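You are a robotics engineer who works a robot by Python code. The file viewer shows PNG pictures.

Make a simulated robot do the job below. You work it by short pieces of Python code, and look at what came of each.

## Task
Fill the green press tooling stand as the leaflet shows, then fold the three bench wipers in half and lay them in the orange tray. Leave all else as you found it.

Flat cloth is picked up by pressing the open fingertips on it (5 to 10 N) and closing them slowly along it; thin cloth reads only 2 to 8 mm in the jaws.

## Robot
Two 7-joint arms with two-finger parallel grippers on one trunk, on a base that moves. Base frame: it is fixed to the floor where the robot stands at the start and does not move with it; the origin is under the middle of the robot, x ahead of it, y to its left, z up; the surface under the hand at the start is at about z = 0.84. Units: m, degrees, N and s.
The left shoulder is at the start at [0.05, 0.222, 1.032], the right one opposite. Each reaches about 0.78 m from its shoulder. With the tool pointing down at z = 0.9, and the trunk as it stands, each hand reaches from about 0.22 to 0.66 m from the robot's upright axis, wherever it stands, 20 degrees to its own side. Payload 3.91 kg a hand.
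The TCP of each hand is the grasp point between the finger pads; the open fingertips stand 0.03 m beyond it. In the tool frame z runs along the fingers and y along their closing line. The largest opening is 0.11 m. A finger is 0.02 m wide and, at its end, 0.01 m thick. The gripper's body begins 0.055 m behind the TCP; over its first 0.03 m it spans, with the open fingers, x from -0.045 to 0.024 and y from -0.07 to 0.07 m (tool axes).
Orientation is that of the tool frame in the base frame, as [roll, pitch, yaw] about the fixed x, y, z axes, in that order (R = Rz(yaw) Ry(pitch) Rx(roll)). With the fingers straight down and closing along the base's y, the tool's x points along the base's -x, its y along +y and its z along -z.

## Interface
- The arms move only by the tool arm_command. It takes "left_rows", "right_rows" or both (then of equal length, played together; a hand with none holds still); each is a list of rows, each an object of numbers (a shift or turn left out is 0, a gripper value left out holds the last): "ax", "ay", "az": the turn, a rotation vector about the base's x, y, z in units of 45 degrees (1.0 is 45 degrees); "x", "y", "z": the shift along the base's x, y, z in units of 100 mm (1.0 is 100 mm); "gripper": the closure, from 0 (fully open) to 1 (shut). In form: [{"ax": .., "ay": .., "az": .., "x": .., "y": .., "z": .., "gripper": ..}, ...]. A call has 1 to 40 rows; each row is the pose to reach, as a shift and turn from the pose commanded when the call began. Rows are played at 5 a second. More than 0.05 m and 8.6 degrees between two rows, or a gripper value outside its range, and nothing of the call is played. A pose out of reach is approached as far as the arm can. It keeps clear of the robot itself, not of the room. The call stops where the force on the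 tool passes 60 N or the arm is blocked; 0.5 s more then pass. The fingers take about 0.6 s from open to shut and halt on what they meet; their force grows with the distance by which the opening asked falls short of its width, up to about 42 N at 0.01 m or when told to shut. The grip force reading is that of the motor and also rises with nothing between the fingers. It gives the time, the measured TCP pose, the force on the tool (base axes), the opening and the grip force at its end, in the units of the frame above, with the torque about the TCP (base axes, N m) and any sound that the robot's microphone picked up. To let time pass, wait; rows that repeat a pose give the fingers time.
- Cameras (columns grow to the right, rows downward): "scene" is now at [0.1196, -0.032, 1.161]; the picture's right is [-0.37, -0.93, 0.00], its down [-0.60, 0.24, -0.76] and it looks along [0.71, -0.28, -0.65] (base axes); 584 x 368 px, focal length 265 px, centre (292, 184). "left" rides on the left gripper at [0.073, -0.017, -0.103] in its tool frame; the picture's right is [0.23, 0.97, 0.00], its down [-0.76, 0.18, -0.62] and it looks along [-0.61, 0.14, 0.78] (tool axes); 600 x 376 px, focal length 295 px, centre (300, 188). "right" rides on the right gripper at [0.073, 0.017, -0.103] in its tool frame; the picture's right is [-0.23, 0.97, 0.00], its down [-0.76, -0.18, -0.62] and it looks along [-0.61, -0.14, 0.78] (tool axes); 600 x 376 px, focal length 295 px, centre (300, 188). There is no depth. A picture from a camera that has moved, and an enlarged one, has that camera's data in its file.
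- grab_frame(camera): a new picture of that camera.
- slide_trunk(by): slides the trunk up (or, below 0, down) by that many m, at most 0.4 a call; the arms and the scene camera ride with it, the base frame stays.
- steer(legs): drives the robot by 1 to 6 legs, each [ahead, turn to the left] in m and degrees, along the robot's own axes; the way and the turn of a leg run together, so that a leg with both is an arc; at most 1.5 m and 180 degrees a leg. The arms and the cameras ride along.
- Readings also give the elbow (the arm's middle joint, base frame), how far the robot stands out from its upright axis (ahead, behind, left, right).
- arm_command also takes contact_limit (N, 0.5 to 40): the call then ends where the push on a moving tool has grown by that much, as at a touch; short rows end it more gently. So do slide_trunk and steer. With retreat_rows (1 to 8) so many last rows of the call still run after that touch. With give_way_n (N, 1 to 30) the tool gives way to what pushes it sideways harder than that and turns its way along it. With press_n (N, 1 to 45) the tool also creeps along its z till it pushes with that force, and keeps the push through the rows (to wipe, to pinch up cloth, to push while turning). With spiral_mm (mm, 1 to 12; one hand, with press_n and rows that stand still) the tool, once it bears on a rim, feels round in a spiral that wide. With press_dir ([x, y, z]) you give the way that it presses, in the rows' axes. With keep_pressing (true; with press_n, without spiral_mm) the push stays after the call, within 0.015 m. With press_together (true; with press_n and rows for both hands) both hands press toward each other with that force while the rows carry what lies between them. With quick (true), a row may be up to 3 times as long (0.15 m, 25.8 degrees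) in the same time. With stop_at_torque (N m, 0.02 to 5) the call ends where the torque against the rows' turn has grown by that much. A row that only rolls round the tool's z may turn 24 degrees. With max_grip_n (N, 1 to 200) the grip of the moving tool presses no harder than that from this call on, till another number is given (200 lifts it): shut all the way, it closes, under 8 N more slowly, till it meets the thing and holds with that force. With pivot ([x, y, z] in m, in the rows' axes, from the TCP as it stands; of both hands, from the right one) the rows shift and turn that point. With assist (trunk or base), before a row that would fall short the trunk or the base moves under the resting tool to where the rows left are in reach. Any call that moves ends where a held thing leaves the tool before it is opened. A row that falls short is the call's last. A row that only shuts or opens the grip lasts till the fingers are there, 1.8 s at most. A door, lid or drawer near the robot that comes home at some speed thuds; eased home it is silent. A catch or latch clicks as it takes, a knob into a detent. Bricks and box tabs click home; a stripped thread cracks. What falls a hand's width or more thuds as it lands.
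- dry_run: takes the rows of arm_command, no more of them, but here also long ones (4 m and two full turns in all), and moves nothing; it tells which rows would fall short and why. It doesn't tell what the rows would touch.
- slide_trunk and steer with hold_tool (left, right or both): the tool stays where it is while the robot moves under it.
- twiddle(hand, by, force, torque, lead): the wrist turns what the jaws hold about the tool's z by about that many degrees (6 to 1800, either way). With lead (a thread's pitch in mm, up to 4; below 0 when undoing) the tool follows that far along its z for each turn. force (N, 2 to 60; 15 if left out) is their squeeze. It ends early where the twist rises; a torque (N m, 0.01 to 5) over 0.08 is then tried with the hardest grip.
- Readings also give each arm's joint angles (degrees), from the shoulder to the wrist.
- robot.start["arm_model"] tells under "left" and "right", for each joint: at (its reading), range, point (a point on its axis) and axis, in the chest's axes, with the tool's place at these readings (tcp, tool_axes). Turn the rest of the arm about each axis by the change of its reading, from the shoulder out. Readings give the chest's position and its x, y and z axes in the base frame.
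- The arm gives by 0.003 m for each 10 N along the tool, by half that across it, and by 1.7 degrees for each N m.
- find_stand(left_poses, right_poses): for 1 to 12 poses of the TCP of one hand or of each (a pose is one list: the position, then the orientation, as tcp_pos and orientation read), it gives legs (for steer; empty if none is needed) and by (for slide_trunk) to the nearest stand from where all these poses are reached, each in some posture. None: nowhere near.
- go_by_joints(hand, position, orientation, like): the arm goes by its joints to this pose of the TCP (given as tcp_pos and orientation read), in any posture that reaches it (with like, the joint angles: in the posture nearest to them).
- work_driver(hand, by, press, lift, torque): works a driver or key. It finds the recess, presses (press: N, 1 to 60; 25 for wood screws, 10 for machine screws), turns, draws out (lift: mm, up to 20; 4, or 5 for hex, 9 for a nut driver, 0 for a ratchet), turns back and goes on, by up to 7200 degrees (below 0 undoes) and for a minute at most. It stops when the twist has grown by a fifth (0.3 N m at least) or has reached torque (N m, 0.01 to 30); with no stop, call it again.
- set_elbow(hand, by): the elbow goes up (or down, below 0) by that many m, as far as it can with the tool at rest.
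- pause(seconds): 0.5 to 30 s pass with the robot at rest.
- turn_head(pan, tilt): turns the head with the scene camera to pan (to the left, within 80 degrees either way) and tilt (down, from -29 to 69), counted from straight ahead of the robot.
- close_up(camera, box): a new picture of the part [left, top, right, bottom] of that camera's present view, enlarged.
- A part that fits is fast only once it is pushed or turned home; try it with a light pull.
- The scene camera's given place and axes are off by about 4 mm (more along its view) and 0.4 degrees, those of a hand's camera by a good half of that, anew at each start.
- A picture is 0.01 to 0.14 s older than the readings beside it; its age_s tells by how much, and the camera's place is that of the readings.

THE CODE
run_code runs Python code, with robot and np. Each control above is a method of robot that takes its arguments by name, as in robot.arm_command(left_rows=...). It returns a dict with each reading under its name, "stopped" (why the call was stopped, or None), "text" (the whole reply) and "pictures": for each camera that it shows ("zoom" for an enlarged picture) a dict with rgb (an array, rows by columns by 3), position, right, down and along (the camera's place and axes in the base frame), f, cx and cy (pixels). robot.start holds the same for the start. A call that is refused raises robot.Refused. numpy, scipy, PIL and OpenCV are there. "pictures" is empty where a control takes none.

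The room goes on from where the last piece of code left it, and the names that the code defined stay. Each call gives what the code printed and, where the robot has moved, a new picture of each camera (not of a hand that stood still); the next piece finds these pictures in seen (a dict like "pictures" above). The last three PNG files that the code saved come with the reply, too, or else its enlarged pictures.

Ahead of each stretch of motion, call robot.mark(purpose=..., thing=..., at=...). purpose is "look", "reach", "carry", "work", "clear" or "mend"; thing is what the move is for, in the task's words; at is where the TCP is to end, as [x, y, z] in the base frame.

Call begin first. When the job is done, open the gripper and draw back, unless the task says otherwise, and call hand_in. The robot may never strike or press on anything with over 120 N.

Request:
begin()

```text
The code runs in /workdir/runs/start0.
clock: 0.0
left_tcp_pos: [0.4033, -0.0092, 1.0058]
left_orientation: [-180.0, 0.0, -180.0]
left_contact_force: [0.0, 0.0, 0.0]
left_ft_torque: [0.0, 0.0, 0.0]
left_opening: 0.1098
left_grasp_force: 0.1
left_joint angles: [113.0, 11.8, -87.7, 86.8, -67.7, 97.9, -103.0]
left_elbow: [0.322, 0.264, 1.149]
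right_tcp_pos: [0.3543, -0.3436, 1.0412]
right_orientation: [-179.9, 0.1, 179.9]
right_contact_force: [0.0, 0.0, 0.0]
right_ft_torque: [0.0, 0.0, 0.0]
right_opening: 0.1098
right_grasp_force: 0.0
right_joint angles: [-7.4, 125.4, 23.9, 106.4, 127.6, -92.2, 27.1]
right_elbow: [0.091, -0.46, 1.208]
trunk travel left (down, up): [-0.274, 0.208]
robot x, y, heading: [0.0013, 0.0007, -0.2]
stands out: [0.45, 0.29, 0.32, 0.53]
chest position: [-0.0, 0.0, 1.0324]
chest axes: [[1.0, 0.0, 0.0], [0.0, 1.0, 0.0], [0.0, 0.0, 1.0]]
head pan, tilt: [-21.9, 40.2]
at 0 s; pictures: scene, right, left
```

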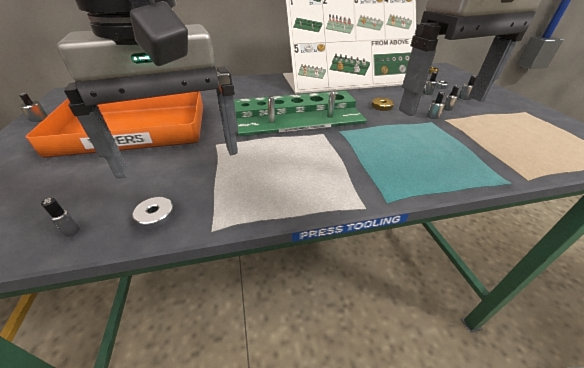

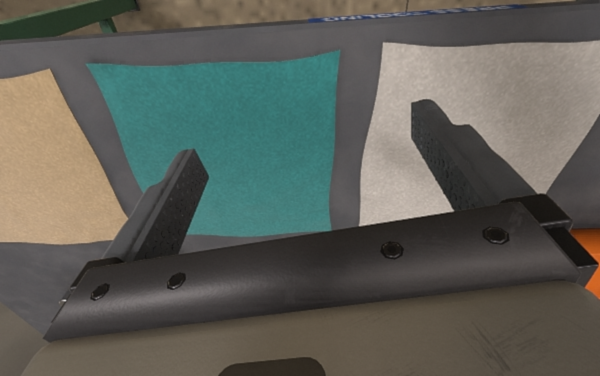

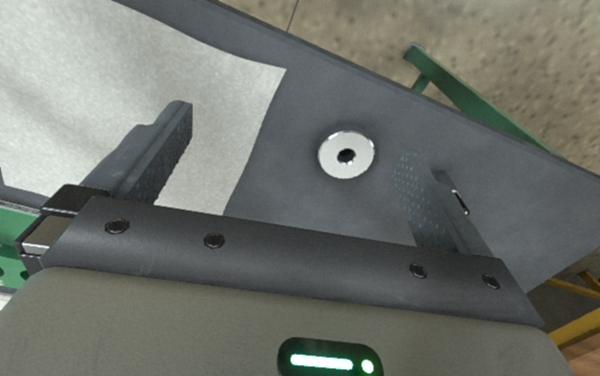

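```python
import json
print(robot.start.keys())
for k,v in robot.start['pictures'].items():
    print(k,{a:(b if a!='rgb' else b.shape) for a,b in v.items()})
print(robot.start['arm_model'])
r=robot.close_up(camera='scene',box=[280,0,430,95])
r2=robot.close_up(camera='scene',box=[225,70,400,150])
r3=robot.close_up(camera='scene',box=[360,50,500,130])
```

```text
dict_keys(['stopped', 'text', 'clock', 'left_tcp_pos', 'left_orientation', 'left_contact_force', 'left_ft_torque', 'left_opening', 'left_grasp_force', 'left_joint angles', 'left_elbow', 'right_tcp_pos', 'right_orientation', 'right_contact_force', 'right_ft_torque', 'right_opening', 'right_grasp_force', 'right_joint angles', 'right_elbow', 'trunk travel left (down, up)', 'robot x, y, heading', 'stands out', 'chest position', 'chest axes', 'head pan, tilt', 'pictures', 'arm_model'])
scene {'position': array([ 0.1196, -0.032 ,  1.161 ]), 'right': array([-0.3726, -0.928 ,  0.    ]), 'down': array([-0.5995,  0.2407, -0.7633]), 'along': array([ 0.7083, -0.2844, -0.646 ]), 'f': 265.3, 'cx': 292.0, 'cy': 184.0, 'age_s': 0.029, 'rgb': (368, 584, 3)}
right {'position': array([ 0.2815, -0.3268,  1.1435]), 'right': array([ 2.261e-01,  9.741e-01, -9.000e-04]), 'down': array([ 0.7612, -0.1761,  0.6241]), 'along': array([ 0.6078, -0.1418, -0.7814]), 'f': 295.2, 'cx': 300.0, 'cy': 188.0, 'age_s': 0.037, 'rgb': (376, 600, 3)}
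left {'position': array([ 0.3296, -0.0266,  1.1085]), 'right': array([-2.287e-01,  9.735e-01,  5.000e-04]), 'down': array([0.7617, 0.1786, 0.6229]), 'along': array([ 0.6063,  0.1429, -0.7824]), 'f': 295.2, 'cx': 300.0, 'cy': 188.0, 'age_s': 0.033, 'rgb': (376, 600, 3)}
{'left': {'at': [113.03, 11.81, -87.73, 86.84, -67.7, 97.9, -102.99], 'range': [[-66.0, 170.0], [-23.0, 147.0], [-147.0, 147.0], [2.0, 144.0], [-164.0, 164.0], [-115.0, 115.0], [-172.0, 172.0]], 'point': [[0.05, 0.1578, 0.0], [0.05, 0.2222, 0.0], [0.1304, 0.2405, 0.0342], [0.3215, 0.2636, 0.1163], [0.3598, 0.1798, 0.1365], [0.4033, -0.0092, 0.1634], [0.4033, -0.0092, 0.1084]], 'axis': [[0.0, -1.0, 0.0], [-0.3912, 0.0, 0.9203], [-0.9008, -0.2047, -0.3829], [0.3983, -0.0388, -0.9164], [-0.2221, 0.9653, -0.1374], [0.9745, 0.2242, 0.0001], [-0.0001, -0.0001, 1.0]], 'slides': [False, False, False, False, False, False, False], 'tcp': [0.4033, -0.0092, -0.0266], 'tool_axes': [[-1.0, 0.0006, -0.0001], [0.0006, 1.0, 0.0001], [0.0001, 0.0001, -1.0]]}, 'right': {'at': [-7.36, 125.41, 23.89, 106.4, 127.56, -92.22, 27.15], 'range': [[-66.0, 170.0], [-23.0, 147.0], [-147.0, 147.0], [2.0, 144.0], [-164.0, 164.0], [-115.0, 115.0], [-172.0, 172.0]], 'point': [[0.05, -0.1578, 0.0], [0.05, -0.2222, 0.0], [0.0566, -0.295, 0.0513], [0.0911, -0.4601, 0.1752], [0.1798, -0.4325, 0.191], [0.354, -0.3433, 0.1988], [0.3541, -0.3434, 0.1438]], 'axis': [[0.0, -1.0, 0.0], [-0.9918, 0.0, 0.1281], [0.0742, -0.815, 0.5746], [-0.3061, 0.5298, 0.791], [0.8895, 0.4552, 0.0393], [0.4555, -0.8902, 0.0019], [0.0015, -0.0014, -1.0]], 'slides': [False, False, False, False, False, False, False], 'tcp': [0.3543, -0.3436, 0.0088], 'tool_axes': [[-1.0, 0.0009, -0.0015], [0.0009, 1.0, -0.0014], [0.0015, -0.0014, -1.0]]}}
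at 0 s; pictures: 002_zoom.png, 003_zoom.png, 004_zoom.png
```

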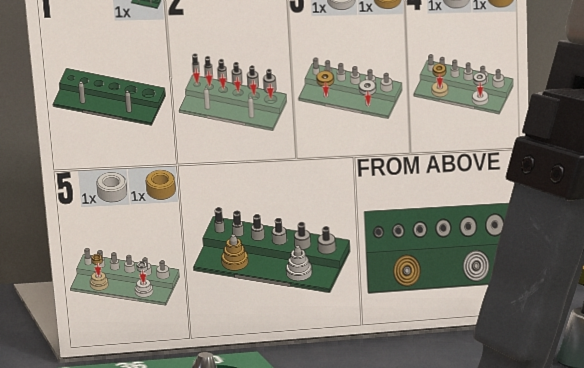

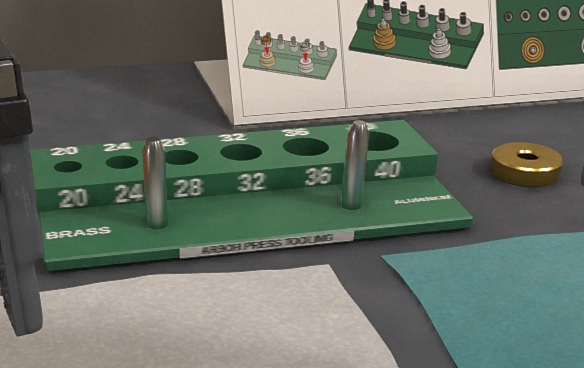

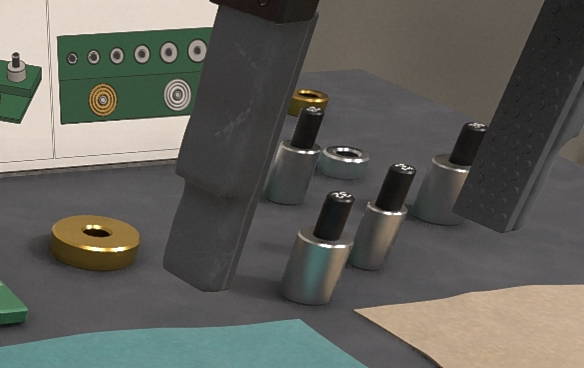

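```python
r=robot.close_up(camera='scene',box=[0,70,140,160])
r2=robot.close_up(camera='scene',box=[20,175,190,255])
r3=robot.close_up(camera='scene',box=[130,40,260,160])
```

```text
at 0 s; pictures: 005_zoom.png, 006_zoom.png, 007_zoom.png
```

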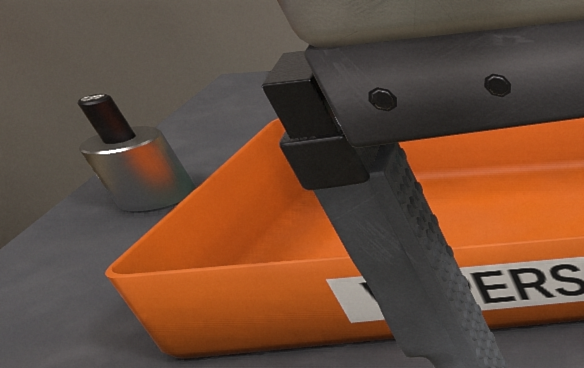

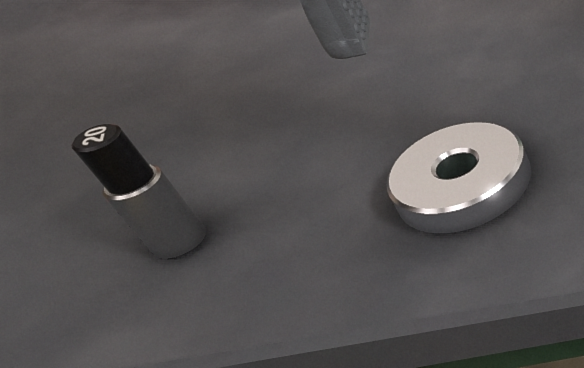

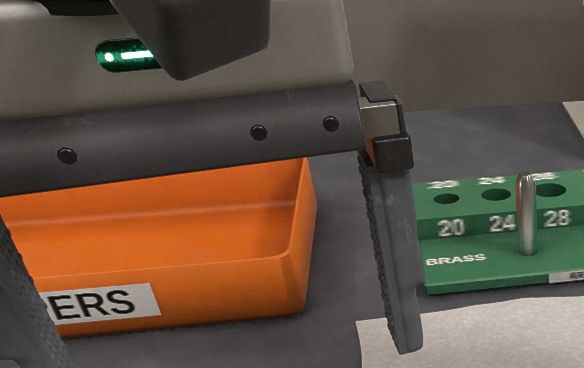

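```python
from PIL import Image
import cv2
def ray(p,u,v):
    d=np.array(p['along'])+np.array(p['right'])*(u-p['cx'])/p['f']+np.array(p['down'])*(v-p['cy'])/p['f']
    return d/np.linalg.norm(d)
def onz(p,u,v,z=0.84):
    d=ray(p,u,v); o=np.array(p['position']); t=(z-o[2])/d[2]; return o+t*d
def proj(p,X):
    d=np.array(X)-np.array(p['position']); a=d@np.array(p['along'])
    return np.array([p['cx']+p['f']*(d@np.array(p['right']))/a, p['cy']+p['f']*(d@np.array(p['down']))/a])
S0=robot.start['pictures']
for n,(u,v) in dict(p20=(69,229),aluL=(153,214),p40=(37,118),brassL=(382,106),wc1=(217,142),wc2=(324,133),wc3=(364,208),wc4=(212,231),edge1=(0,283),edge2=(584,181)).items():
    print(n,onz(S0['scene'],u,v).round(3))
robot.mark(purpose='look',thing='leaflet',at=list(robot.start['right_tcp_pos']))
r=robot.turn_head(pan=-38,tilt=22)
print(r['text'])
S1=robot.grab_frame(camera='scene')['pictures']['scene']
```

```text
p20 [0.5  0.19 0.84]
aluL [0.486 0.068 0.84 ]
p40 [0.975 0.353 0.84 ]
brassL [ 0.697 -0.542  0.84 ]
wc1 [ 0.675 -0.069  0.84 ]
wc2 [ 0.62  -0.317  0.84 ]
wc3 [ 0.368 -0.263  0.84 ]
wc4 [ 0.413 -0.016  0.84 ]
edge1 [0.428 0.253 0.84 ]
edge2 [ 0.273 -0.691  0.84 ]
clock: 1.2
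left_tcp_pos: [0.4033, -0.0092, 1.0058]
left_orientation: [-180.0, 0.0, -180.0]
left_contact_force: [0.0, -0.1, 0.0]
left_ft_torque: [0.01, 0.01, 0.01]
left_opening: 0.1098
left_grasp_force: 0.0
left_joint angles: [113.0, 11.8, -87.7, 86.8, -67.7, 97.9, -103.0]
left_elbow: [0.322, 0.264, 1.149]
right_tcp_pos: [0.3543, -0.3436, 1.0412]
right_orientation: [-179.9, 0.1, 179.9]
right_contact_force: [-0.1, 0.0, 0.0]
right_ft_torque: [0.0, -0.01, 0.0]
right_opening: 0.1098
right_grasp_force: 0.0
right_joint angles: [-7.4, 125.4, 23.9, 106.4, 127.6, -92.2, 27.1]
right_elbow: [0.091, -0.46, 1.208]
trunk travel left (down, up): [-0.274, 0.208]
robot x, y, heading: [0.0013, 0.0007, -0.2]
stands out: [0.45, 0.29, 0.32, 0.53]
chest position: [-0.0, 0.0, 1.0324]
chest axes: [[1.0, 0.0, 0.0], [0.0, 1.0, 0.0], [0.0, 0.0, 1.0]]
head pan, tilt: [-38.0, 22.0]
at 1 s; pictures: scene
```

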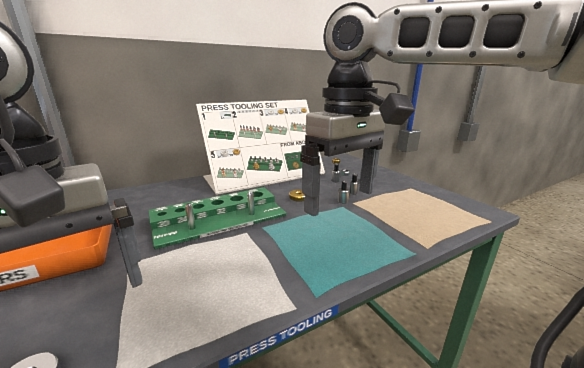

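```python
r=robot.close_up(camera='scene',box=[190,95,320,160])
r2=robot.close_up(camera='scene',box=[200,140,305,200])
r3=robot.close_up(camera='scene',box=[280,145,390,215])
```

```text
at 1 s; pictures: 011_zoom.png, 012_zoom.png, 013_zoom.png
```

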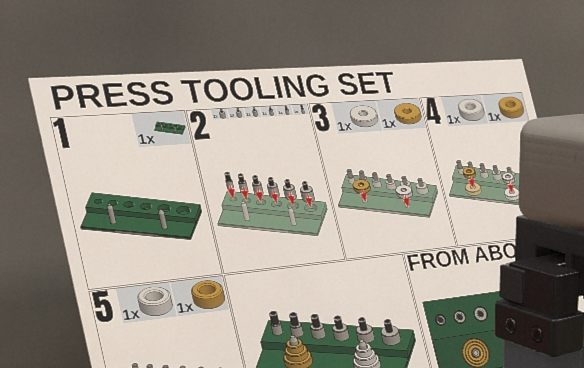

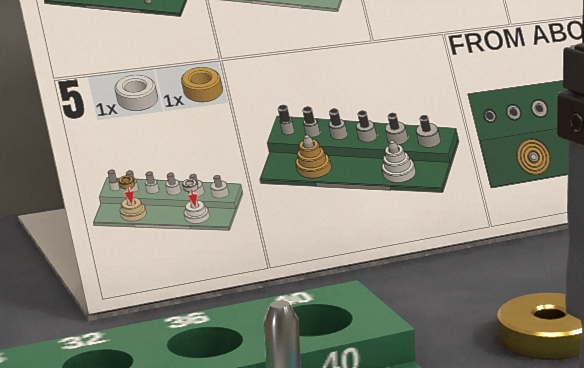

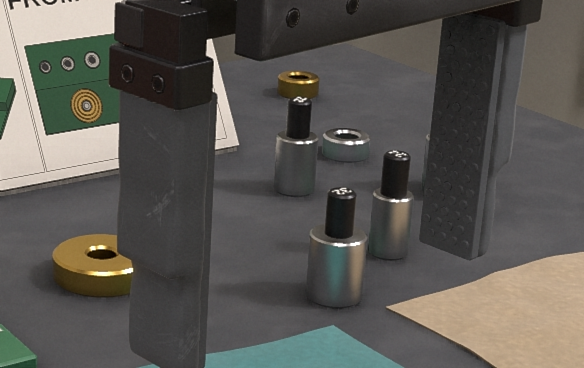

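```python
robot.mark(purpose='look',thing='rings and punches on the bench',at=list(robot.start['left_tcp_pos']))
r=robot.turn_head(pan=20,tilt=30)
S2=robot.grab_frame(camera='scene')['pictures']['scene']
```

```text
at 3 s; pictures: scene
```

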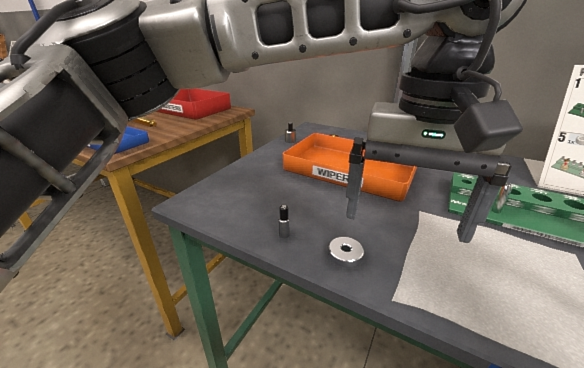

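```python
r=robot.close_up(camera='scene',box=[260,105,420,205])
r2=robot.close_up(camera='scene',box=[80,75,260,190])
for n,(u,v) in dict(p20=(284,234),aluL=(346,252),p40=(291,140),c1=(153,208),c2=(320,123),tr1=(286,171),tr2=(403,200)).items():
    print(n,onz(S2,u,v).round(3))
for n,(u,v) in dict(c1=(519,218),c2=(340,153),edge=(215,368),brS=(336,163),leaf1=(216,194),leaf2=(325,173),st1=(154,248),st2=(286,216)).items():
    print(n,onz(S1,u,v).round(3))
```

```text
p20 [0.488 0.18  0.84 ]
aluL [0.481 0.06  0.84 ]
p40 [0.964 0.341 0.84 ]
c1 [0.469 0.481 0.84 ]
c2 [1.193 0.296 0.84 ]
tr1 [0.734 0.271 0.84 ]
tr2 [ 0.691 -0.033  0.84 ]
c1 [ 0.232 -0.92   0.84 ]
c2 [ 0.973 -1.031  0.84 ]
edge [ 0.356 -0.12   0.84 ]
brS [ 0.871 -0.894  0.84 ]
leaf1 [ 0.88  -0.345  0.84 ]
leaf2 [ 0.808 -0.764  0.84 ]
st1 [ 0.687 -0.119  0.84 ]
st2 [ 0.624 -0.435  0.84 ]
at 3 s; pictures: 017_zoom.png, 018_zoom.png
```

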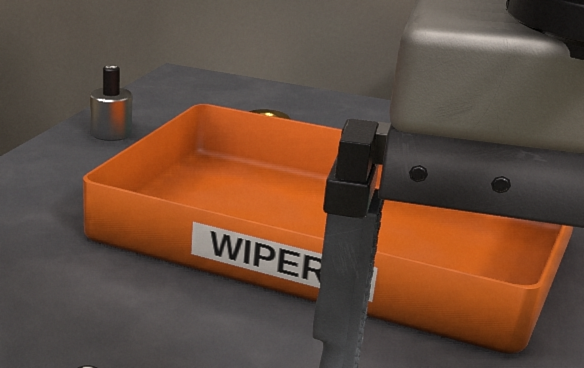

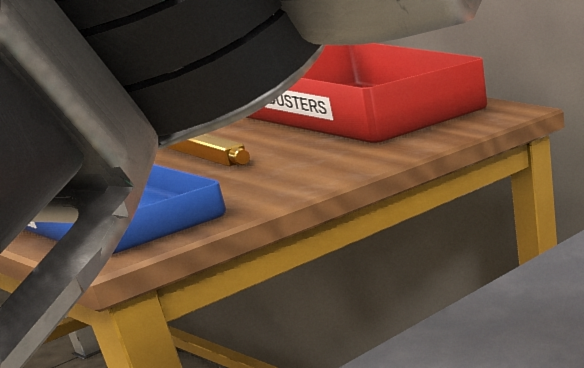

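```python
for n,(u,v) in dict(yleg=(172,335),gleg=(222,400),yleg2=(247,200)).items():
    print(n,onz(S2,u,v,0).round(3))
robot.mark(purpose='look',thing='rings behind the tray',at=list(robot.start['left_tcp_pos']))
r=robot.slide_trunk(by=0.2,hold_tool='both')
print(r['text'])
r=robot.turn_head(pan=-5,tilt=35)
S3=robot.grab_frame(camera='scene')['pictures']['scene']
```

```text
yleg [0.587 0.77  0.   ]
gleg [0.457 0.427 0.   ]
yleg2 [1.671 0.98  0.   ]
clock: 6.3
left_tcp_pos: [0.4033, -0.0094, 1.0049]
left_orientation: [-180.0, 0.0, 179.9]
left_contact_force: [0.1, 0.5, -0.8]
left_ft_torque: [-0.1, -0.18, -0.1]
left_opening: 0.1098
left_grasp_force: 0.2
left_joint angles: [94.8, 12.4, -102.4, 95.3, -86.3, 78.3, -98.1]
left_elbow: [0.344, 0.267, 1.252]
right_tcp_pos: [0.3543, -0.3436, 1.0406]
right_orientation: [-179.9, 0.1, 180.0]
right_contact_force: [-1.2, 0.3, -0.1]
right_ft_torque: [-0.04, -0.08, -0.03]
right_opening: 0.1098
right_grasp_force: 0.1
right_joint angles: [-26.9, 117.8, 13.3, 120.1, 104.6, -64.3, 36.6]
right_elbow: [0.132, -0.483, 1.35]
trunk travel left (down, up): [-0.474, 0.008]
robot x, y, heading: [0.0013, 0.0007, -0.2]
stands out: [0.45, 0.29, 0.32, 0.56]
chest position: [0.0, -0.0, 1.232]
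chest axes: [[1.0, 0.0, 0.0], [0.0, 1.0, 0.0], [0.0, 0.0, 1.0]]
head pan, tilt: [20.1, 30.1]
at 8 s; pictures: scene
```

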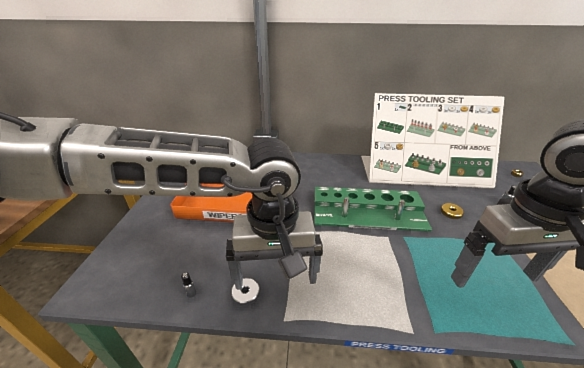

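```python
print({k:v for k,v in S3.items() if k!='rgb'})
def zoom(cam,box):
    return robot.close_up(camera=cam,box=box)['pictures']['zoom']
Z_leaf=zoom('scene',[365,90,510,190])
Z_stand=zoom('scene',[308,170,438,245])
Z_p20=zoom('scene',[170,255,270,318])
print({k:(v if k!='rgb' else v.shape) for k,v in Z_stand.items()})
```

```text
{'position': array([ 0.1288, -0.0077,  1.3686]), 'right': array([-0.0869, -0.9962,  0.    ]), 'down': array([-0.5706,  0.0498, -0.8197]), 'along': array([ 0.8166, -0.0713, -0.5727]), 'f': 265.3, 'cx': 292.0, 'cy': 184.0, 'age_s': 0.049}
{'position': array([ 0.1288, -0.0077,  1.3686]), 'right': array([-0.0869, -0.9962,  0.    ]), 'down': array([-0.5706,  0.0498, -0.8197]), 'along': array([ 0.8166, -0.0713, -0.5727]), 'f': 1191.7, 'cx': -71.9, 'cy': 78.4, 'age_s': 0.049, 'rgb': (368, 584, 3)}
at 8 s; pictures: 023_zoom.png, 024_zoom.png, 025_zoom.png
```

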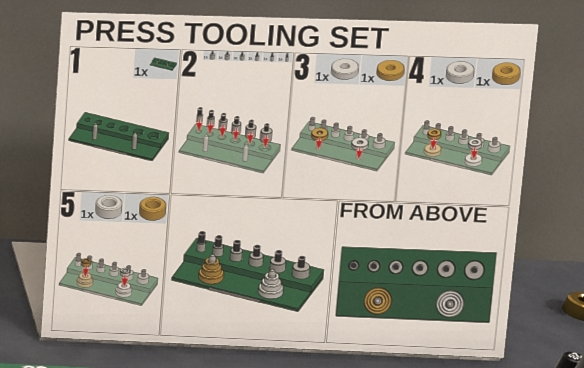

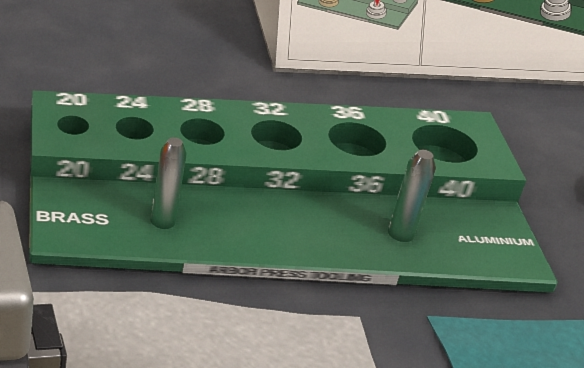

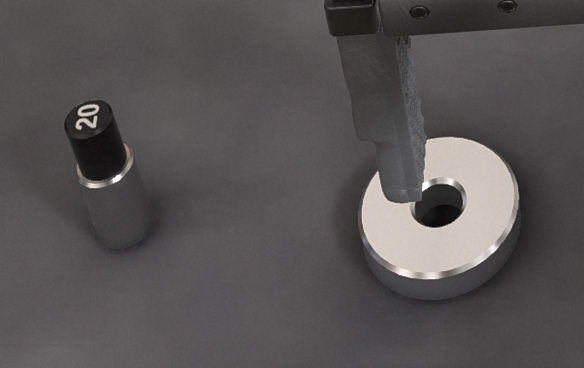

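```python
import os,glob
print(sorted(os.listdir('.')))
im=Image.open('003_zoom.png'); print(im.info)
```

```text
['.link', '.mark', '.new', '.shown', 'now.json', 'pics', 'printed.txt']
Traceback (most recent call last):
  File "code9", line 4, in <module>
    im=Image.open('003_zoom.png'); print(im.info)
FileNotFoundError: [Errno 2] No such file or directory: '003_zoom.png'
at 8 s; pictures: none, as the robot has not moved
```

```python
print(sorted(os.listdir('pics')))
im=Image.open('pics/003_zoom.png'); print(im.info)
```

```text
['000_left.json', '000_left.png', '000_right.json', '000_right.png', '000_scene.json', '000_scene.png', '001_left.json', '001_left.png', '001_right.json', '001_right.png', '001_scene.json', '001_scene.png', '002_zoom.json', '002_zoom.png', '003_zoom.json', '003_zoom.png', '004_zoom.json', '004_zoom.png', '005_zoom.json', '005_zoom.png', '006_zoom.json', '006_zoom.png', '007_zoom.json', '007_zoom.png', '009_scene.json', '009_scene.png', '010_left.json', '010_left.png', '010_right.json', '010_right.png', '010_scene.json', '010_scene.png', '011_zoom.json', '011_zoom.png', '012_zoom.json', '012_zoom.png', '013_zoom.json', '013_zoom.png', '015_scene.json', '015_scene.png', '016_left.json', '016_left.png', '016_right.json', '016_right.png', '016_scene.json', '016_scene.png', '017_zoom.json', '017_zoom.png', '018_zoom.json', '018_zoom.png', '021_scene.json', '021_scene.png', '022_left.json', '022_left.png', '022_right.json', '022_right.png', '022_scene.json', '022_scene.png', '023_zoom.json', '023_zoom.png', '024_zoom.json', '024_zoom.png', '025_zoom.json', '025_zoom.png']
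{}
at 8 s; pictures: none, as the robot has not moved
```

```python
def load(n):
    d=json.load(open(f'pics/{n}.json'))
    d['rgb']=np.array(Image.open(f'pics/{n}.png').convert('RGB'))
    return d
A=load('003_zoom'); print({k:v for k,v in A.items() if k!='rgb'})
def tri(obs):
    M=np.zeros((3,3)); b=np.zeros(3)
    for p,u,v in obs:
        d=ray(p,u,v); P=np.eye(3)-np.outer(d,d); M+=P; b+=P@np.array(p['position'])
    X=np.linalg.solve(M,b)
    return X,[ (proj(p,X)-[u,v]).round(1) for p,u,v in obs]
```

```text
{'position': [0.1196, -0.032, 1.161], 'right': [-0.3726, -0.928, 0.0], 'down': [-0.5995, 0.2407, -0.7633], 'along': [0.7083, -0.2844, -0.646], 'f': 885.3, 'cx': 223.6, 'cy': 430.9, 'age_s': 0.029}
at 8 s; pictures: none, as the robot has not moved
```

```python
Zs=Z_stand
pairs=dict(h20=((68,166),(73,125)),h24=((121.5,162),(135,128)),h28=((178,157.5),(202,131.5)),h32=((241,152.5),(276,135)),h36=((306,147),(357,139)),
 pegB=((154,141),(174,143)),pegA=((359,124),(424,155)),
 cFLb=((49,270),(31,263)),cFRb=((471,228),(555,293)),cFRt=((473,220),(557,285)),cBRt=((404,121),(492,113)),cMRt=((437,154),(525,180)),
 cloth=((331,265),(359,317)),teal=((381,255),(428,316)))
for n,(a,b) in pairs.items():
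    X,e=tri([(A,*a),(Zs,*b)]); print(n,X.round(4),e)
B=load('006_zoom')
X,e=tri([(B,96,136),(Z_p20,88,116)]); print('p20top',X.round(4),e)
X,e=tri([(B,455,163),(Z_p20,438,201)]); print('aluLtop',X.round(4),e)
```

```text
h20 [ 0.7634 -0.1623  0.8789] [array([-0.4,  0.1]), array([ 0.5, -0.1])]
h24 [ 0.7579 -0.2034  0.8778] [array([ 0.2, -0. ]), array([-0.1, -0.1])]
h28 [ 0.7509 -0.2476  0.8772] [array([ 0.6, -0.1]), array([-0.7, -0.1])]
h32 [ 0.7444 -0.2976  0.8759] [array([-0.1,  0. ]), array([ 0.2, -0.1])]
h36 [ 0.7359 -0.3508  0.8754] [array([-0.1, -0. ]), array([ 0.2, -0.1])]
pegB [ 0.6856 -0.2072  0.921 ] [array([-1. ,  0.1]), array([ 1.2, -0.1])]
pegA [ 0.6621 -0.3538  0.9202] [array([-0., -0.]), array([ 0.2, -0.1])]
cFLb [ 0.6593 -0.1189  0.8536] [array([-1.5,  0.4]), array([ 1.8, -0.2])]
cFRb [ 0.6121 -0.4308  0.848 ] [array([ 1.2, -0. ]), array([-1.4, -0.4])]
cFRt [ 0.6121 -0.4305  0.8546] [array([ 0.5, -0. ]), array([-0.5, -0.2])]
cBRt [ 0.7593 -0.4565  0.8732] [array([ 0.9, -0.1]), array([-1. , -0.2])]
cMRt [ 0.6854 -0.442   0.8751] [array([ 0.6, -0. ]), array([-0.6, -0.2])]
cloth [ 0.6028 -0.3065  0.8477] [array([-1.2,  0.1]), array([1.6, 0.2])]
teal [ 0.5983 -0.3451  0.85  ] [array([ 0.4, -0. ]), array([-0.4, -0.2])]
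p20top [0.4789 0.1765 0.914 ] [array([-2.8,  1.5]), array([ 2.7, -1.5])]
aluLtop [0.4673 0.0615 0.8665] [array([-1.6,  0.8]), array([ 1.9, -0.8])]
at 8 s; pictures: none, as the robot has not moved
```

```python
C=load('004_zoom'); D=load('013_zoom'); E=load('017_zoom'); F=load('005_zoom')
ZB=0.848
th=np.radians(-9.6); U=np.array([np.cos(th),np.sin(th)]); V=np.array([-np.sin(th),np.cos(th)])
def uv(X): return np.array([X[:2]@U,X[:2]@V]).round(3)
def xy(u,v): return u*U+v*V
for n,(p,u,v,z) in dict(pa=(D,341,191,.914),pb=(D,396,154,.914),pc=(D,300,100,.914),pa2=(C,341,195,.914),pb2=(C,403,167,.914),pc2=(C,313,110,.914),pd2=(C,476,125,.914),
   aluS=(D,346,135,.864),aluS2=(C,345,153,.864),brS=(D,298,77,.864),brS2=(C,308,95,.864),brL=(C,96,231,.864),brL2=(D,101,253,.864),p40=(E,112,67,.914),p40b=(F,95,98,.914),brM=(E,269,115,.864)).items():
    X=onz(p,u,v,z); print(n,X.round(3),uv(X))
def pose(x,y,z,yaw=0): return [x,y,z,180,0,180+yaw]
for name,kw in dict(
  h20L=dict(left_poses=[pose(.763,-.162,.95,-9)]),
  h20R=dict(right_poses=[pose(.763,-.162,.95,-9)]),
  p40L=dict(left_poses=[pose(.93,.33,.92,0)]),
  brSR=dict(right_poses=[pose(.83,-.85,.88,-40)]),
  ).items():
    try:
        r=robot.find_stand(**kw); print(name,r['text'])
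    except Exception as e: print(name,e)
```

```text
pa [ 0.577 -0.608  0.914] [ 0.67  -0.503]
pb [ 0.597 -0.678  0.914] [ 0.701 -0.569]
pc [ 0.702 -0.71   0.914] [ 0.811 -0.583]
pa2 [ 0.574 -0.607  0.914] [ 0.667 -0.502]
pb2 [ 0.594 -0.676  0.914] [ 0.698 -0.568]
pc2 [ 0.698 -0.707  0.914] [ 0.806 -0.58 ]
pd2 [ 0.634 -0.784  0.914] [ 0.756 -0.667]
aluS [ 0.732 -0.793  0.864] [ 0.854 -0.66 ]
aluS2 [ 0.728 -0.79   0.864] [ 0.85  -0.657]
brS [ 0.852 -0.872  0.864] [ 0.985 -0.717]
brS2 [ 0.847 -0.869  0.864] [ 0.98  -0.715]
brL [ 0.678 -0.526  0.864] [ 0.756 -0.405]
brL2 [ 0.679 -0.525  0.864] [ 0.757 -0.404]
p40 [0.926 0.328 0.914] [0.859 0.478]
p40b [0.943 0.334 0.914] [0.874 0.487]
brM [0.989 0.195 0.864] [0.943 0.357]
h20L legs: [[0.0, -56.3], [0.2704, 0.0], [0.0, 26.3]]
by: -0.1
h20R legs: [[0.15, 0.0], [0.0, 30.0]]
by: 0.0
p40L legs: [[0.0, 33.7], [0.2704, 0.0], [0.0, -63.7]]
by: -0.1
brSR legs: None
by: None
at 8 s; pictures: scene
```

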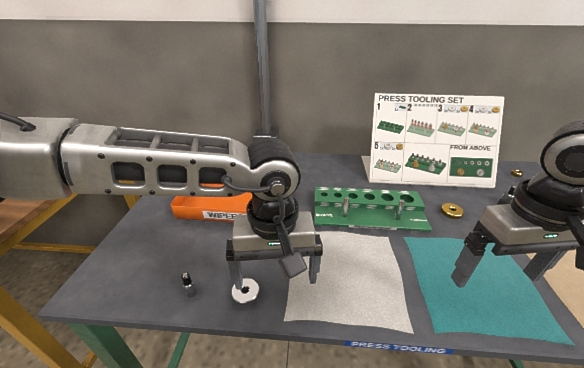

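```python
robot.mark(purpose='look',thing='floor in front of the bench',at=list(robot.start['left_tcp_pos']))
r=robot.turn_head(pan=-65,tilt=62)
S4=robot.grab_frame(camera='scene')['pictures']['scene']
print({k:v for k,v in S4.items() if k!='rgb'})
```

```text
{'position': array([ 0.0674, -0.0588,  1.3315]), 'right': array([-0.9066, -0.422 ,  0.    ]), 'down': array([-0.3727,  0.8007, -0.469 ]), 'along': array([ 0.1979, -0.4252, -0.8832]), 'f': 265.3, 'cx': 292.0, 'cy': 184.0, 'age_s': 0.043}
at 9 s; pictures: scene
```

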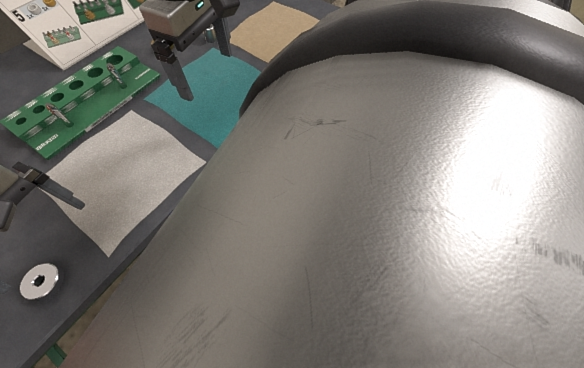

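```python
r=robot.turn_head(pan=-10,tilt=66)
S5=robot.grab_frame(camera='scene')['pictures']['scene']
print({k:v for k,v in S5.items() if k!='rgb'})
```

```text
{'position': array([ 0.0989, -0.0104,  1.3271]), 'right': array([-0.1747, -0.9846,  0.    ]), 'down': array([-0.9001,  0.1597, -0.4054]), 'along': array([ 0.3992, -0.0708, -0.9141]), 'f': 265.3, 'cx': 292.0, 'cy': 184.0, 'age_s': 0.044}
at 11 s; pictures: scene
```

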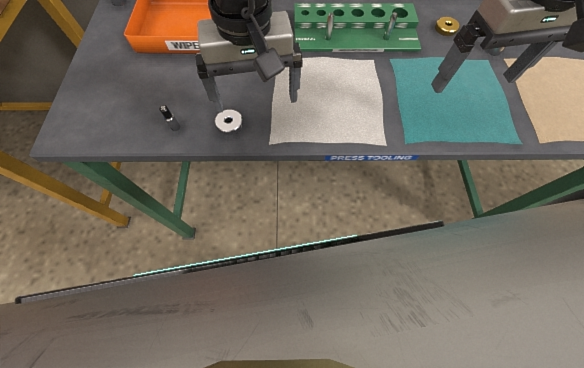

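```python
for n,(u,v) in dict(legL=(190,236),legR=(481,216),yleg=(125,226)).items():
    X=onz(S5,u,v,0); print(n,X.round(3),uv(X))
for n,(u,v) in dict(e1=(32,155),e2=(584,157),w1=(275,57),w2=(373,58),w3=(386,143),w4=(270,144),t1=(394,58),t2=(488,60),t3=(520,144),t4=(402,143),b1=(501,58),b4=(540,140),tr1=(134,53),tr2=(200,53)).items():
    X=onz(S5,u,v,ZB); print(n,X.round(3),uv(X))
def endpose(legs,p=(0.0013,0.0007,-0.2)):
    x,y,h=p
    for a,t in legs:
        if abs(t)<1e-6: x+=a*np.cos(np.radians(h)); y+=a*np.sin(np.radians(h))
        else:
            R=a/np.radians(t); x+=R*(np.sin(np.radians(h+t))-np.sin(np.radians(h))); y-=R*(np.cos(np.radians(h+t))-np.cos(np.radians(h))); h+=t
    return np.array([x,y,h])
for u_ in (0.8,0.85,0.9,0.95,1.0,1.05):
  for v_ in (0.3,-0.1,-0.5):
    X=xy(u_,v_)
    for side in ('left','right'):
        r=robot.find_stand(**{side+'_poses':[pose(X[0],X[1],.9,-10)]})
        if r.get('legs') is not None:
            e=endpose(r['legs']); print(u_,v_,side,uv(e),round(e[2]+9.6),r['by'])
        else: print(u_,v_,side,None)
```

```text
legL [0.486 0.442 0.   ] [0.406 0.517]
legR [ 0.328 -1.048  0.   ] [ 0.498 -0.979]
yleg [0.596 0.769 0.   ] [0.46  0.857]
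e1 [0.467 0.472 0.848] [0.382 0.544]
e2 [ 0.263 -0.653  0.848] [ 0.368 -0.6  ]
w1 [ 0.659 -0.066  0.848] [0.661 0.044]
w2 [ 0.612 -0.307  0.848] [ 0.655 -0.201]
w3 [ 0.367 -0.26   0.848] [ 0.405 -0.196]
w4 [ 0.407 -0.018  0.848] [0.405 0.05 ]
t1 [ 0.603 -0.359  0.848] [ 0.655 -0.253]
t2 [ 0.556 -0.588  0.848] [ 0.646 -0.487]
t3 [ 0.315 -0.539  0.848] [ 0.4   -0.479]
t4 [ 0.361 -0.294  0.848] [ 0.405 -0.23 ]
b1 [ 0.556 -0.623  0.848] [ 0.652 -0.521]
b4 [ 0.317 -0.586  0.848] [ 0.41  -0.525]
tr1 [0.735 0.283 0.848] [0.677 0.401]
tr2 [0.706 0.118 0.848] [0.676 0.234]
0.8 0.3 left [0.211 0.112] -21 -0.1
0.8 0.3 right [0.186 0.26 ] 39 -0.1
0.8 -0.1 left [ 0.161 -0.049] -51 -0.1
0.8 -0.1 right [0.211 0.112] 24 -0.1
0.8 -0.5 left [ 0.161 -0.505] -51 -0.1
0.8 -0.5 right [ 0.198 -0.27 ] 24 -0.1
0.85 0.3 left [0.199 0.186] -51 -0.3
0.85 0.3 right [0.186 0.26 ] 69 -0.1
0.85 -0.1 left [ 0.174 -0.123] -51 -0.1
0.85 -0.1 right [ 0.161 -0.049] 69 -0.1
0.85 -0.5 left [ 0.173 -0.579] -51 -0.1
0.85 -0.5 right [ 0.21  -0.345] 39 -0.3
0.9 0.3 left [0.186 0.26 ] -81 -0.1
0.9 0.3 right [0.186 0.26 ] 69 -0.1
0.9 -0.1 left [ 0.174 -0.123] -81 -0.1
0.9 -0.1 right [ 0.174 -0.123] 69 -0.1
0.9 -0.5 left [ 0.21  -0.345] -81 -0.3
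0.9 -0.5 right [ 0.21  -0.345] 39 -0.3
0.95 0.3 left [0.186 0.26 ] -81 -0.1
0.95 0.3 right [0.186 0.26 ] 69 -0.1
0.95 -0.1 left [ 0.174 -0.123] -81 -0.1
0.95 -0.1 right [ 0.174 -0.123] 69 -0.1
0.95 -0.5 left [ 0.21  -0.345] -81 -0.3
0.95 -0.5 right None
1.0 0.3 left None
1.0 0.3 right None
1.0 -0.1 left None
1.0 -0.1 right None
1.0 -0.5 left None
1.0 -0.5 right None
1.05 0.3 left None
1.05 0.3 right None
1.05 -0.1 left None
1.05 -0.1 right None
1.05 -0.5 left None
1.05 -0.5 right None
at 11 s; pictures: scene
```

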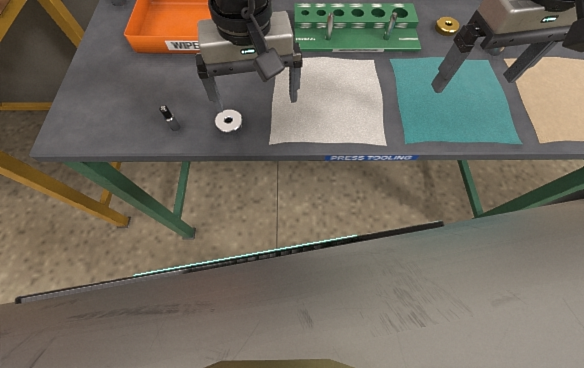

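```python
from scipy.spatial.transform import Rotation as Rot, Slerp
R0=np.diag([-1.,1,-1])
def RT(yaw=0,tilt=0,roll=0):
    return Rot.from_euler('z',yaw,degrees=True)*Rot.from_euler('y',-tilt,degrees=True)*Rot.from_euler('x',roll,degrees=True)*Rot.from_matrix(R0)
ST={}
def upd(r):
    for k,v in r.items():
        if k not in('pictures','text'): ST[k]=v
    return r
upd(r) if 'left_tcp_pos' in r else None
def cur(h): return np.array(ST[h+'_tcp_pos']),Rot.from_euler('xyz',ST[h+'_orientation'],degrees=True)
def clo(w): return float(np.clip(1-w/0.11,0,1))
GR={'left':0.0,'right':0.0}
def path(h,wps,step=0.04,astep=7.5,round_r=0.03,n=None,start=None):
    """wps: list of (pos,Rot or None,opening or None). gives list of (pos,Rot,closure)"""
    p0,q0=start if start is not None else cur(h)
    P=[p0];Q=[q0];G=[GR[h]]
    for w in wps:
        P.append(np.array(w[0],float)); Q.append(w[1] if len(w)>1 and w[1] is not None else Q[-1]); G.append(clo(w[2]) if len(w)>2 and w[2] is not None else G[-1])
    L=[max(np.linalg.norm(P[i+1]-P[i])/step,np.degrees((Q[i+1]*Q[i].inv()).magnitude())/astep,1e-3) for i in range(len(P)-1)]
    S=np.r_[0,np.cumsum(L)]; T=S[-1]
    sl=Slerp(S,Rot.concatenate(Q)); Pa=np.array(P)
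    def pos(s): return np.array([np.interp(s,S,Pa[:,k]) for k in range(3)])
    if n is None: n=max(1,int(np.ceil(T+ (1.0 if T>1 else 0))))
    # eased time law
    w=np.ones(n)
    if n>=3: w[0]=0.55; w[-1]=0.45
    s=np.cumsum(w)/w.sum()*T
    out=[]
    for si in s:
        hw=min(round_r/step,si,T-si)
        pp=np.mean([pos(si+d) for d in np.linspace(-hw,hw,7)],axis=0) if hw>0 else pos(si)
        out.append((pp,sl(min(si,T)),float(np.interp(si,S,G))))
    return out
def torows(h,pl,start=None,grip=True):
    p0,q0=start if start is not None else cur(h); rows=[]
    for p,q,g in pl:
        d=(p-p0)*10; a=np.degrees((q*q0.inv()).as_rotvec())/45
        row=dict(x=d[0],y=d[1],z=d[2],ax=a[0],ay=a[1],az=a[2])
        if grip: row['gripper']=g
        rows.append({k:round(float(v),5) for k,v in row.items()})
    return rows
def brief(r,hs=('left',)):
    s=f"t={r.get('clock')} stopped={r.get('stopped')}"
    for h in hs:
        s+=f"\n {h}: {r[h+'_tcp_pos']} {r[h+'_orientation']} F={r[h+'_contact_force']} T={r[h+'_ft_torque']} open={r[h+'_opening']} grip={r[h+'_grasp_force']}\n   q={r[h+'_joint angles']} elbow={r[h+'_elbow']}"
    known=('clock','left_','right_','trunk travel','robot x','stands out','chest ','head pan','at ')
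    ex=[l for l in r['text'].split('\n') if not l.startswith(known)]
    if ex: s+='\n  '+' | '.join(ex)
    print(s)
def move(h,wps,dry=False,step=0.04,astep=7.5,round_r=0.03,n=None,extra=0,quiet=False,**kw):
    pl=path(h,wps,step,astep,round_r,n); pl=pl+[pl[-1]]*extra
    g=any(len(w)>2 and w[2] is not None for w in wps)
    rows=torows(h,pl,grip=g)
    if dry:
        r=robot.dry_run(**{h+'_rows':rows}); print(len(rows),'rows:',r['text']); return r
    r=upd(robot.arm_command(**{h+'_rows':rows},**kw))
    if g: GR[h]=pl[-1][2]
    if not quiet: brief(r,(h,))
    return r
def grip(h,w,**kw):
    r=upd(robot.arm_command(**{h+'_rows':[{'gripper':clo(w)}]},**kw)); GR[h]=clo(w); brief(r,(h,)); return r
def head(pan,tilt): return upd(robot.turn_head(pan=pan,tilt=tilt))
def snap(c): return robot.grab_frame(camera=c)['pictures'][c]
ST.update({'left_tcp_pos':[0.4033,-0.0094,1.0049],'left_orientation':[-180,0,179.9],'right_tcp_pos':[0.3543,-0.3436,1.0406],'right_orientation':[-179.9,0.1,180]})
p20=np.array([0.479,0.177])
move('left',[([*p20,0.975],RT(0),0.05)],dry=True)
robot.mark(purpose='reach',thing='punch 20',at=[*p20,0.921])
r=move('left',[([*p20,0.975],RT(0),0.05)])
r=head(10,35)
```

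```text
7 rows: every row is in reach
t=12.8 stopped=None
 left: [0.4788, 0.1774, 0.9762] [-179.8, 0.0, 179.9] F=[-0.6, 0.3, 0.5] T=[-0.18, -0.19, -0.04] open=0.0502 grip=0.1
   q=[93.8, 37.8, -107.1, 92.0, -87.3, 75.0, -126.8] elbow=[0.297, 0.39, 1.239]
  left joints allow a turn about the tool's z of: [40.0, -300.0]
at 14 s; pictures: scene, left
```

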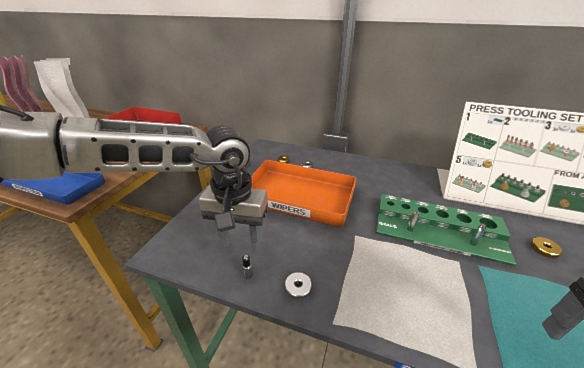

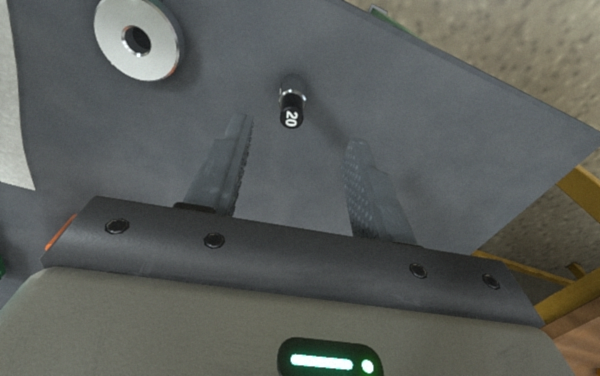

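```python
S6=seen['scene']; L1=seen['left']
Zr=zoom('scene',[255,135,345,190])
Zp=zoom('left',[215,55,385,165])
Za=zoom('left',[70,0,210,90])
```

```text
at 14 s; pictures: 078_zoom.png, 079_zoom.png, 080_zoom.png
```

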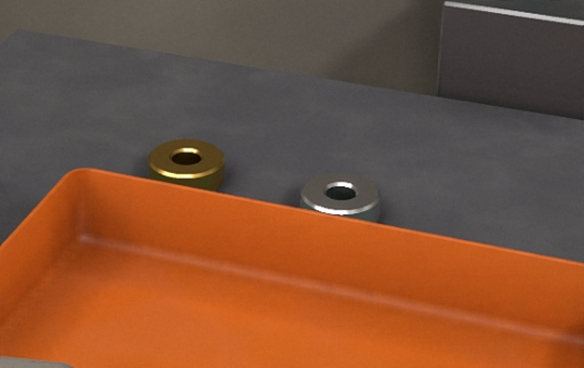

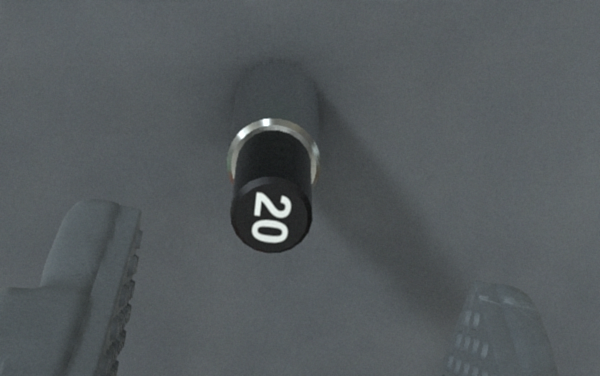

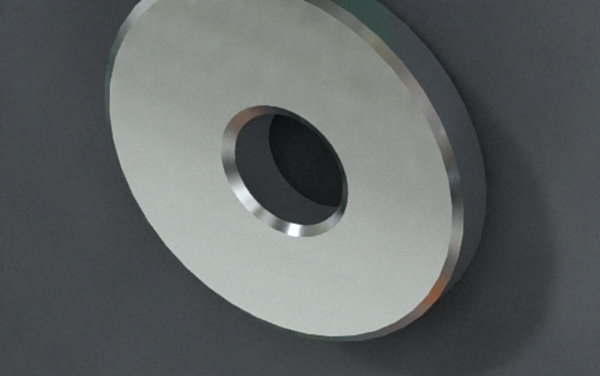

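```python
from scipy.optimize import least_squares
def circ(c,r,n=72):
    a=np.linspace(0,2*np.pi,n,endpoint=False); return np.array(c)+np.c_[r*np.cos(a),r*np.sin(a),0*a]
def overlay(p,circles=(),pts=(),name='ov.png',scale=2,lines=()):
    im=cv2.resize(np.ascontiguousarray(p['rgb']),None,fx=scale,fy=scale,interpolation=cv2.INTER_CUBIC)
    def T(X): return tuple(int(round(t)) for t in (proj(p,X))*scale)
    for c,r in circles:
        for X in circ(c,r,48): cv2.circle(im,T(X),1,(255,0,0),-1)
    for X in pts: cv2.drawMarker(im,T(X),(255,255,0),cv2.MARKER_CROSS,10,1)
    for a,b in lines: cv2.line(im,T(a),T(b),(255,0,255),1)
    Image.fromarray(im).save(name)
def fitc(p,pts,z):
    X=np.array([onz(p,u,v,z)[:2] for u,v in pts])
    s=least_squares(lambda a:np.linalg.norm(X-a[:2],axis=1)-a[2],[*X.mean(0),0.01])
    return np.array([*s.x[:2],z]),s.x[2],np.abs(s.fun).max()
X,e=tri([(S0['left'],346,156),(Za,285,171)]); print('aluL left cams',X.round(4),e)
X,e=tri([(S0['left'],346,156),(Za,285,171),(Z_p20,438,201),(B,455,163)]); print('aluL all',X.round(4),e)
X,e=tri([(Zp,271,217),(Z_p20,88,116),(B,96,136)]); print('p20 all',X.round(4),e)
for z in (0.91,0.914,0.918): print(onz(Zp,271,217,z))
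for z in (0.885,0.889,0.893): print(fitc(Zp,[(227,165),(234,138),(268,119),(305,131),(321,160)],z))
for z in (0.86,0.864,0.868): print(fitc(Za,[(108,90),(140,212),(230,305),(330,340),(420,320),(463,220),(420,90),(330,0)],z), fitc(Za,[(221,150),(262,105),(320,130),(348,195),(302,236),(245,205)],z))
for n,(u,v) in dict(brM=(186,157),aluM=(340,191),trBL=(72,169),trB=(584,264)).items():
    for z in (0.864,0.89): X=onz(Zr,u,v,z); print(n,X.round(3),uv(X))
print(fitc(Zr,[(148,160),(186,139),(225,160),(186,178)],0.864),fitc(Zr,[(300,194),(340,173),(380,195),(340,213)],0.864))
print(fitc(D,[(321,139),(346,128),(371,139),(346,150)],0.864),fitc(D,[(277,79),(298,71),(319,79),(298,88)],0.864))
```

```text
aluL left cams [0.4791 0.0576 0.8485] [array([-0.1,  0.2]), array([ 0.5, -1.1])]
aluL all [0.4762 0.061  0.8559] [array([5. , 2.3]), array([ 0.9, -4.6]), array([ 7.6, -5.4]), array([7.5, 3.9])]
p20 all [0.4791 0.175  0.9151] [array([15.7, -9. ]), array([ 6.8, -4.4]), array([ 0.6, -1.9])]
[0.48373069 0.17306524 0.91      ]
[0.48186409 0.17276221 0.914     ]
[0.47999748 0.17245917 0.918     ]
(array([0.48442192, 0.17318247, 0.885     ]), np.float64(0.009414386969161222), np.float64(0.00010761270078661449))
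(array([0.48278219, 0.17291617, 0.889     ]), np.float64(0.009219774318269362), np.float64(0.00010538814897407579))
(array([0.48114246, 0.17264986, 0.893     ]), np.float64(0.00902516166740315), np.float64(0.0001031635971692358))
(array([0.47566726, 0.06340509, 0.86      ]), np.float64(0.027350822482759437), np.float64(0.0003381375660215097)) (array([0.47580043, 0.06268286, 0.86      ]), np.float64(0.009753386408926031), np.float64(5.844453577027141e-05))
(array([0.47437541, 0.06517891, 0.864     ]), np.float64(0.02685012092699223), np.float64(0.0003319474046104831)) (array([0.47450614, 0.0644699 , 0.864     ]), np.float64(0.009574834712650075), np.float64(5.737461291905298e-05))
(array([0.47308356, 0.06695273, 0.868     ]), np.float64(0.0263494193712271), np.float64(0.00032575724321540905)) (array([0.47321186, 0.06625694, 0.868     ]), np.float64(0.0093962830163743), np.float64(5.6304690067352295e-05))
brM [0.991 0.199 0.864] [0.944 0.362]
brM [0.947 0.189 0.89 ] [0.902 0.345]
aluM [0.968 0.105 0.864] [0.937 0.265]
aluM [0.925 0.1   0.89 ] [0.895 0.253]
trBL [0.966 0.261 0.864] [0.909 0.419]
trBL [0.923 0.249 0.89 ] [0.868 0.399]
trB [ 0.915 -0.032  0.864] [0.908 0.121]
trB [ 0.874 -0.03   0.89 ] [0.867 0.116]
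(array([0.99015087, 0.19836945, 0.864     ]), np.float64(0.02282795686320121), np.float64(0.0002126118495254896)) (array([0.96646037, 0.10489412, 0.864     ]), np.float64(0.02243491449476194), np.float64(0.0003194011022091582))
(array([ 0.72659836, -0.78731637,  0.864     ]), np.float64(0.02079768881499097), np.float64(0.0032345117636746086)) (array([ 0.84705221, -0.86692165,  0.864     ]), np.float64(0.0203167746227864), np.float64(0.003638005337942122))
at 14 s; pictures: none, as the robot has not moved
```

```python
Z1=zoom('scene',[205,215,325,305])
Z2=zoom('scene',[325,225,495,368])
R1=snap('right')
def crop(p,box,name,s=5):
    l,t,r_,b=box; im=cv2.resize(np.ascontiguousarray(p['rgb'][t:b,l:r_]),None,fx=s,fy=s,interpolation=cv2.INTER_CUBIC); Image.fromarray(im).save(name)
    q=dict(p); q['rgb']=im; q['f']=p['f']*s; q['cx']=(p['cx']-l)*s; q['cy']=(p['cy']-t)*s; return q
```

```text
at 14 s; pictures: 081_zoom.png, 082_zoom.png
```

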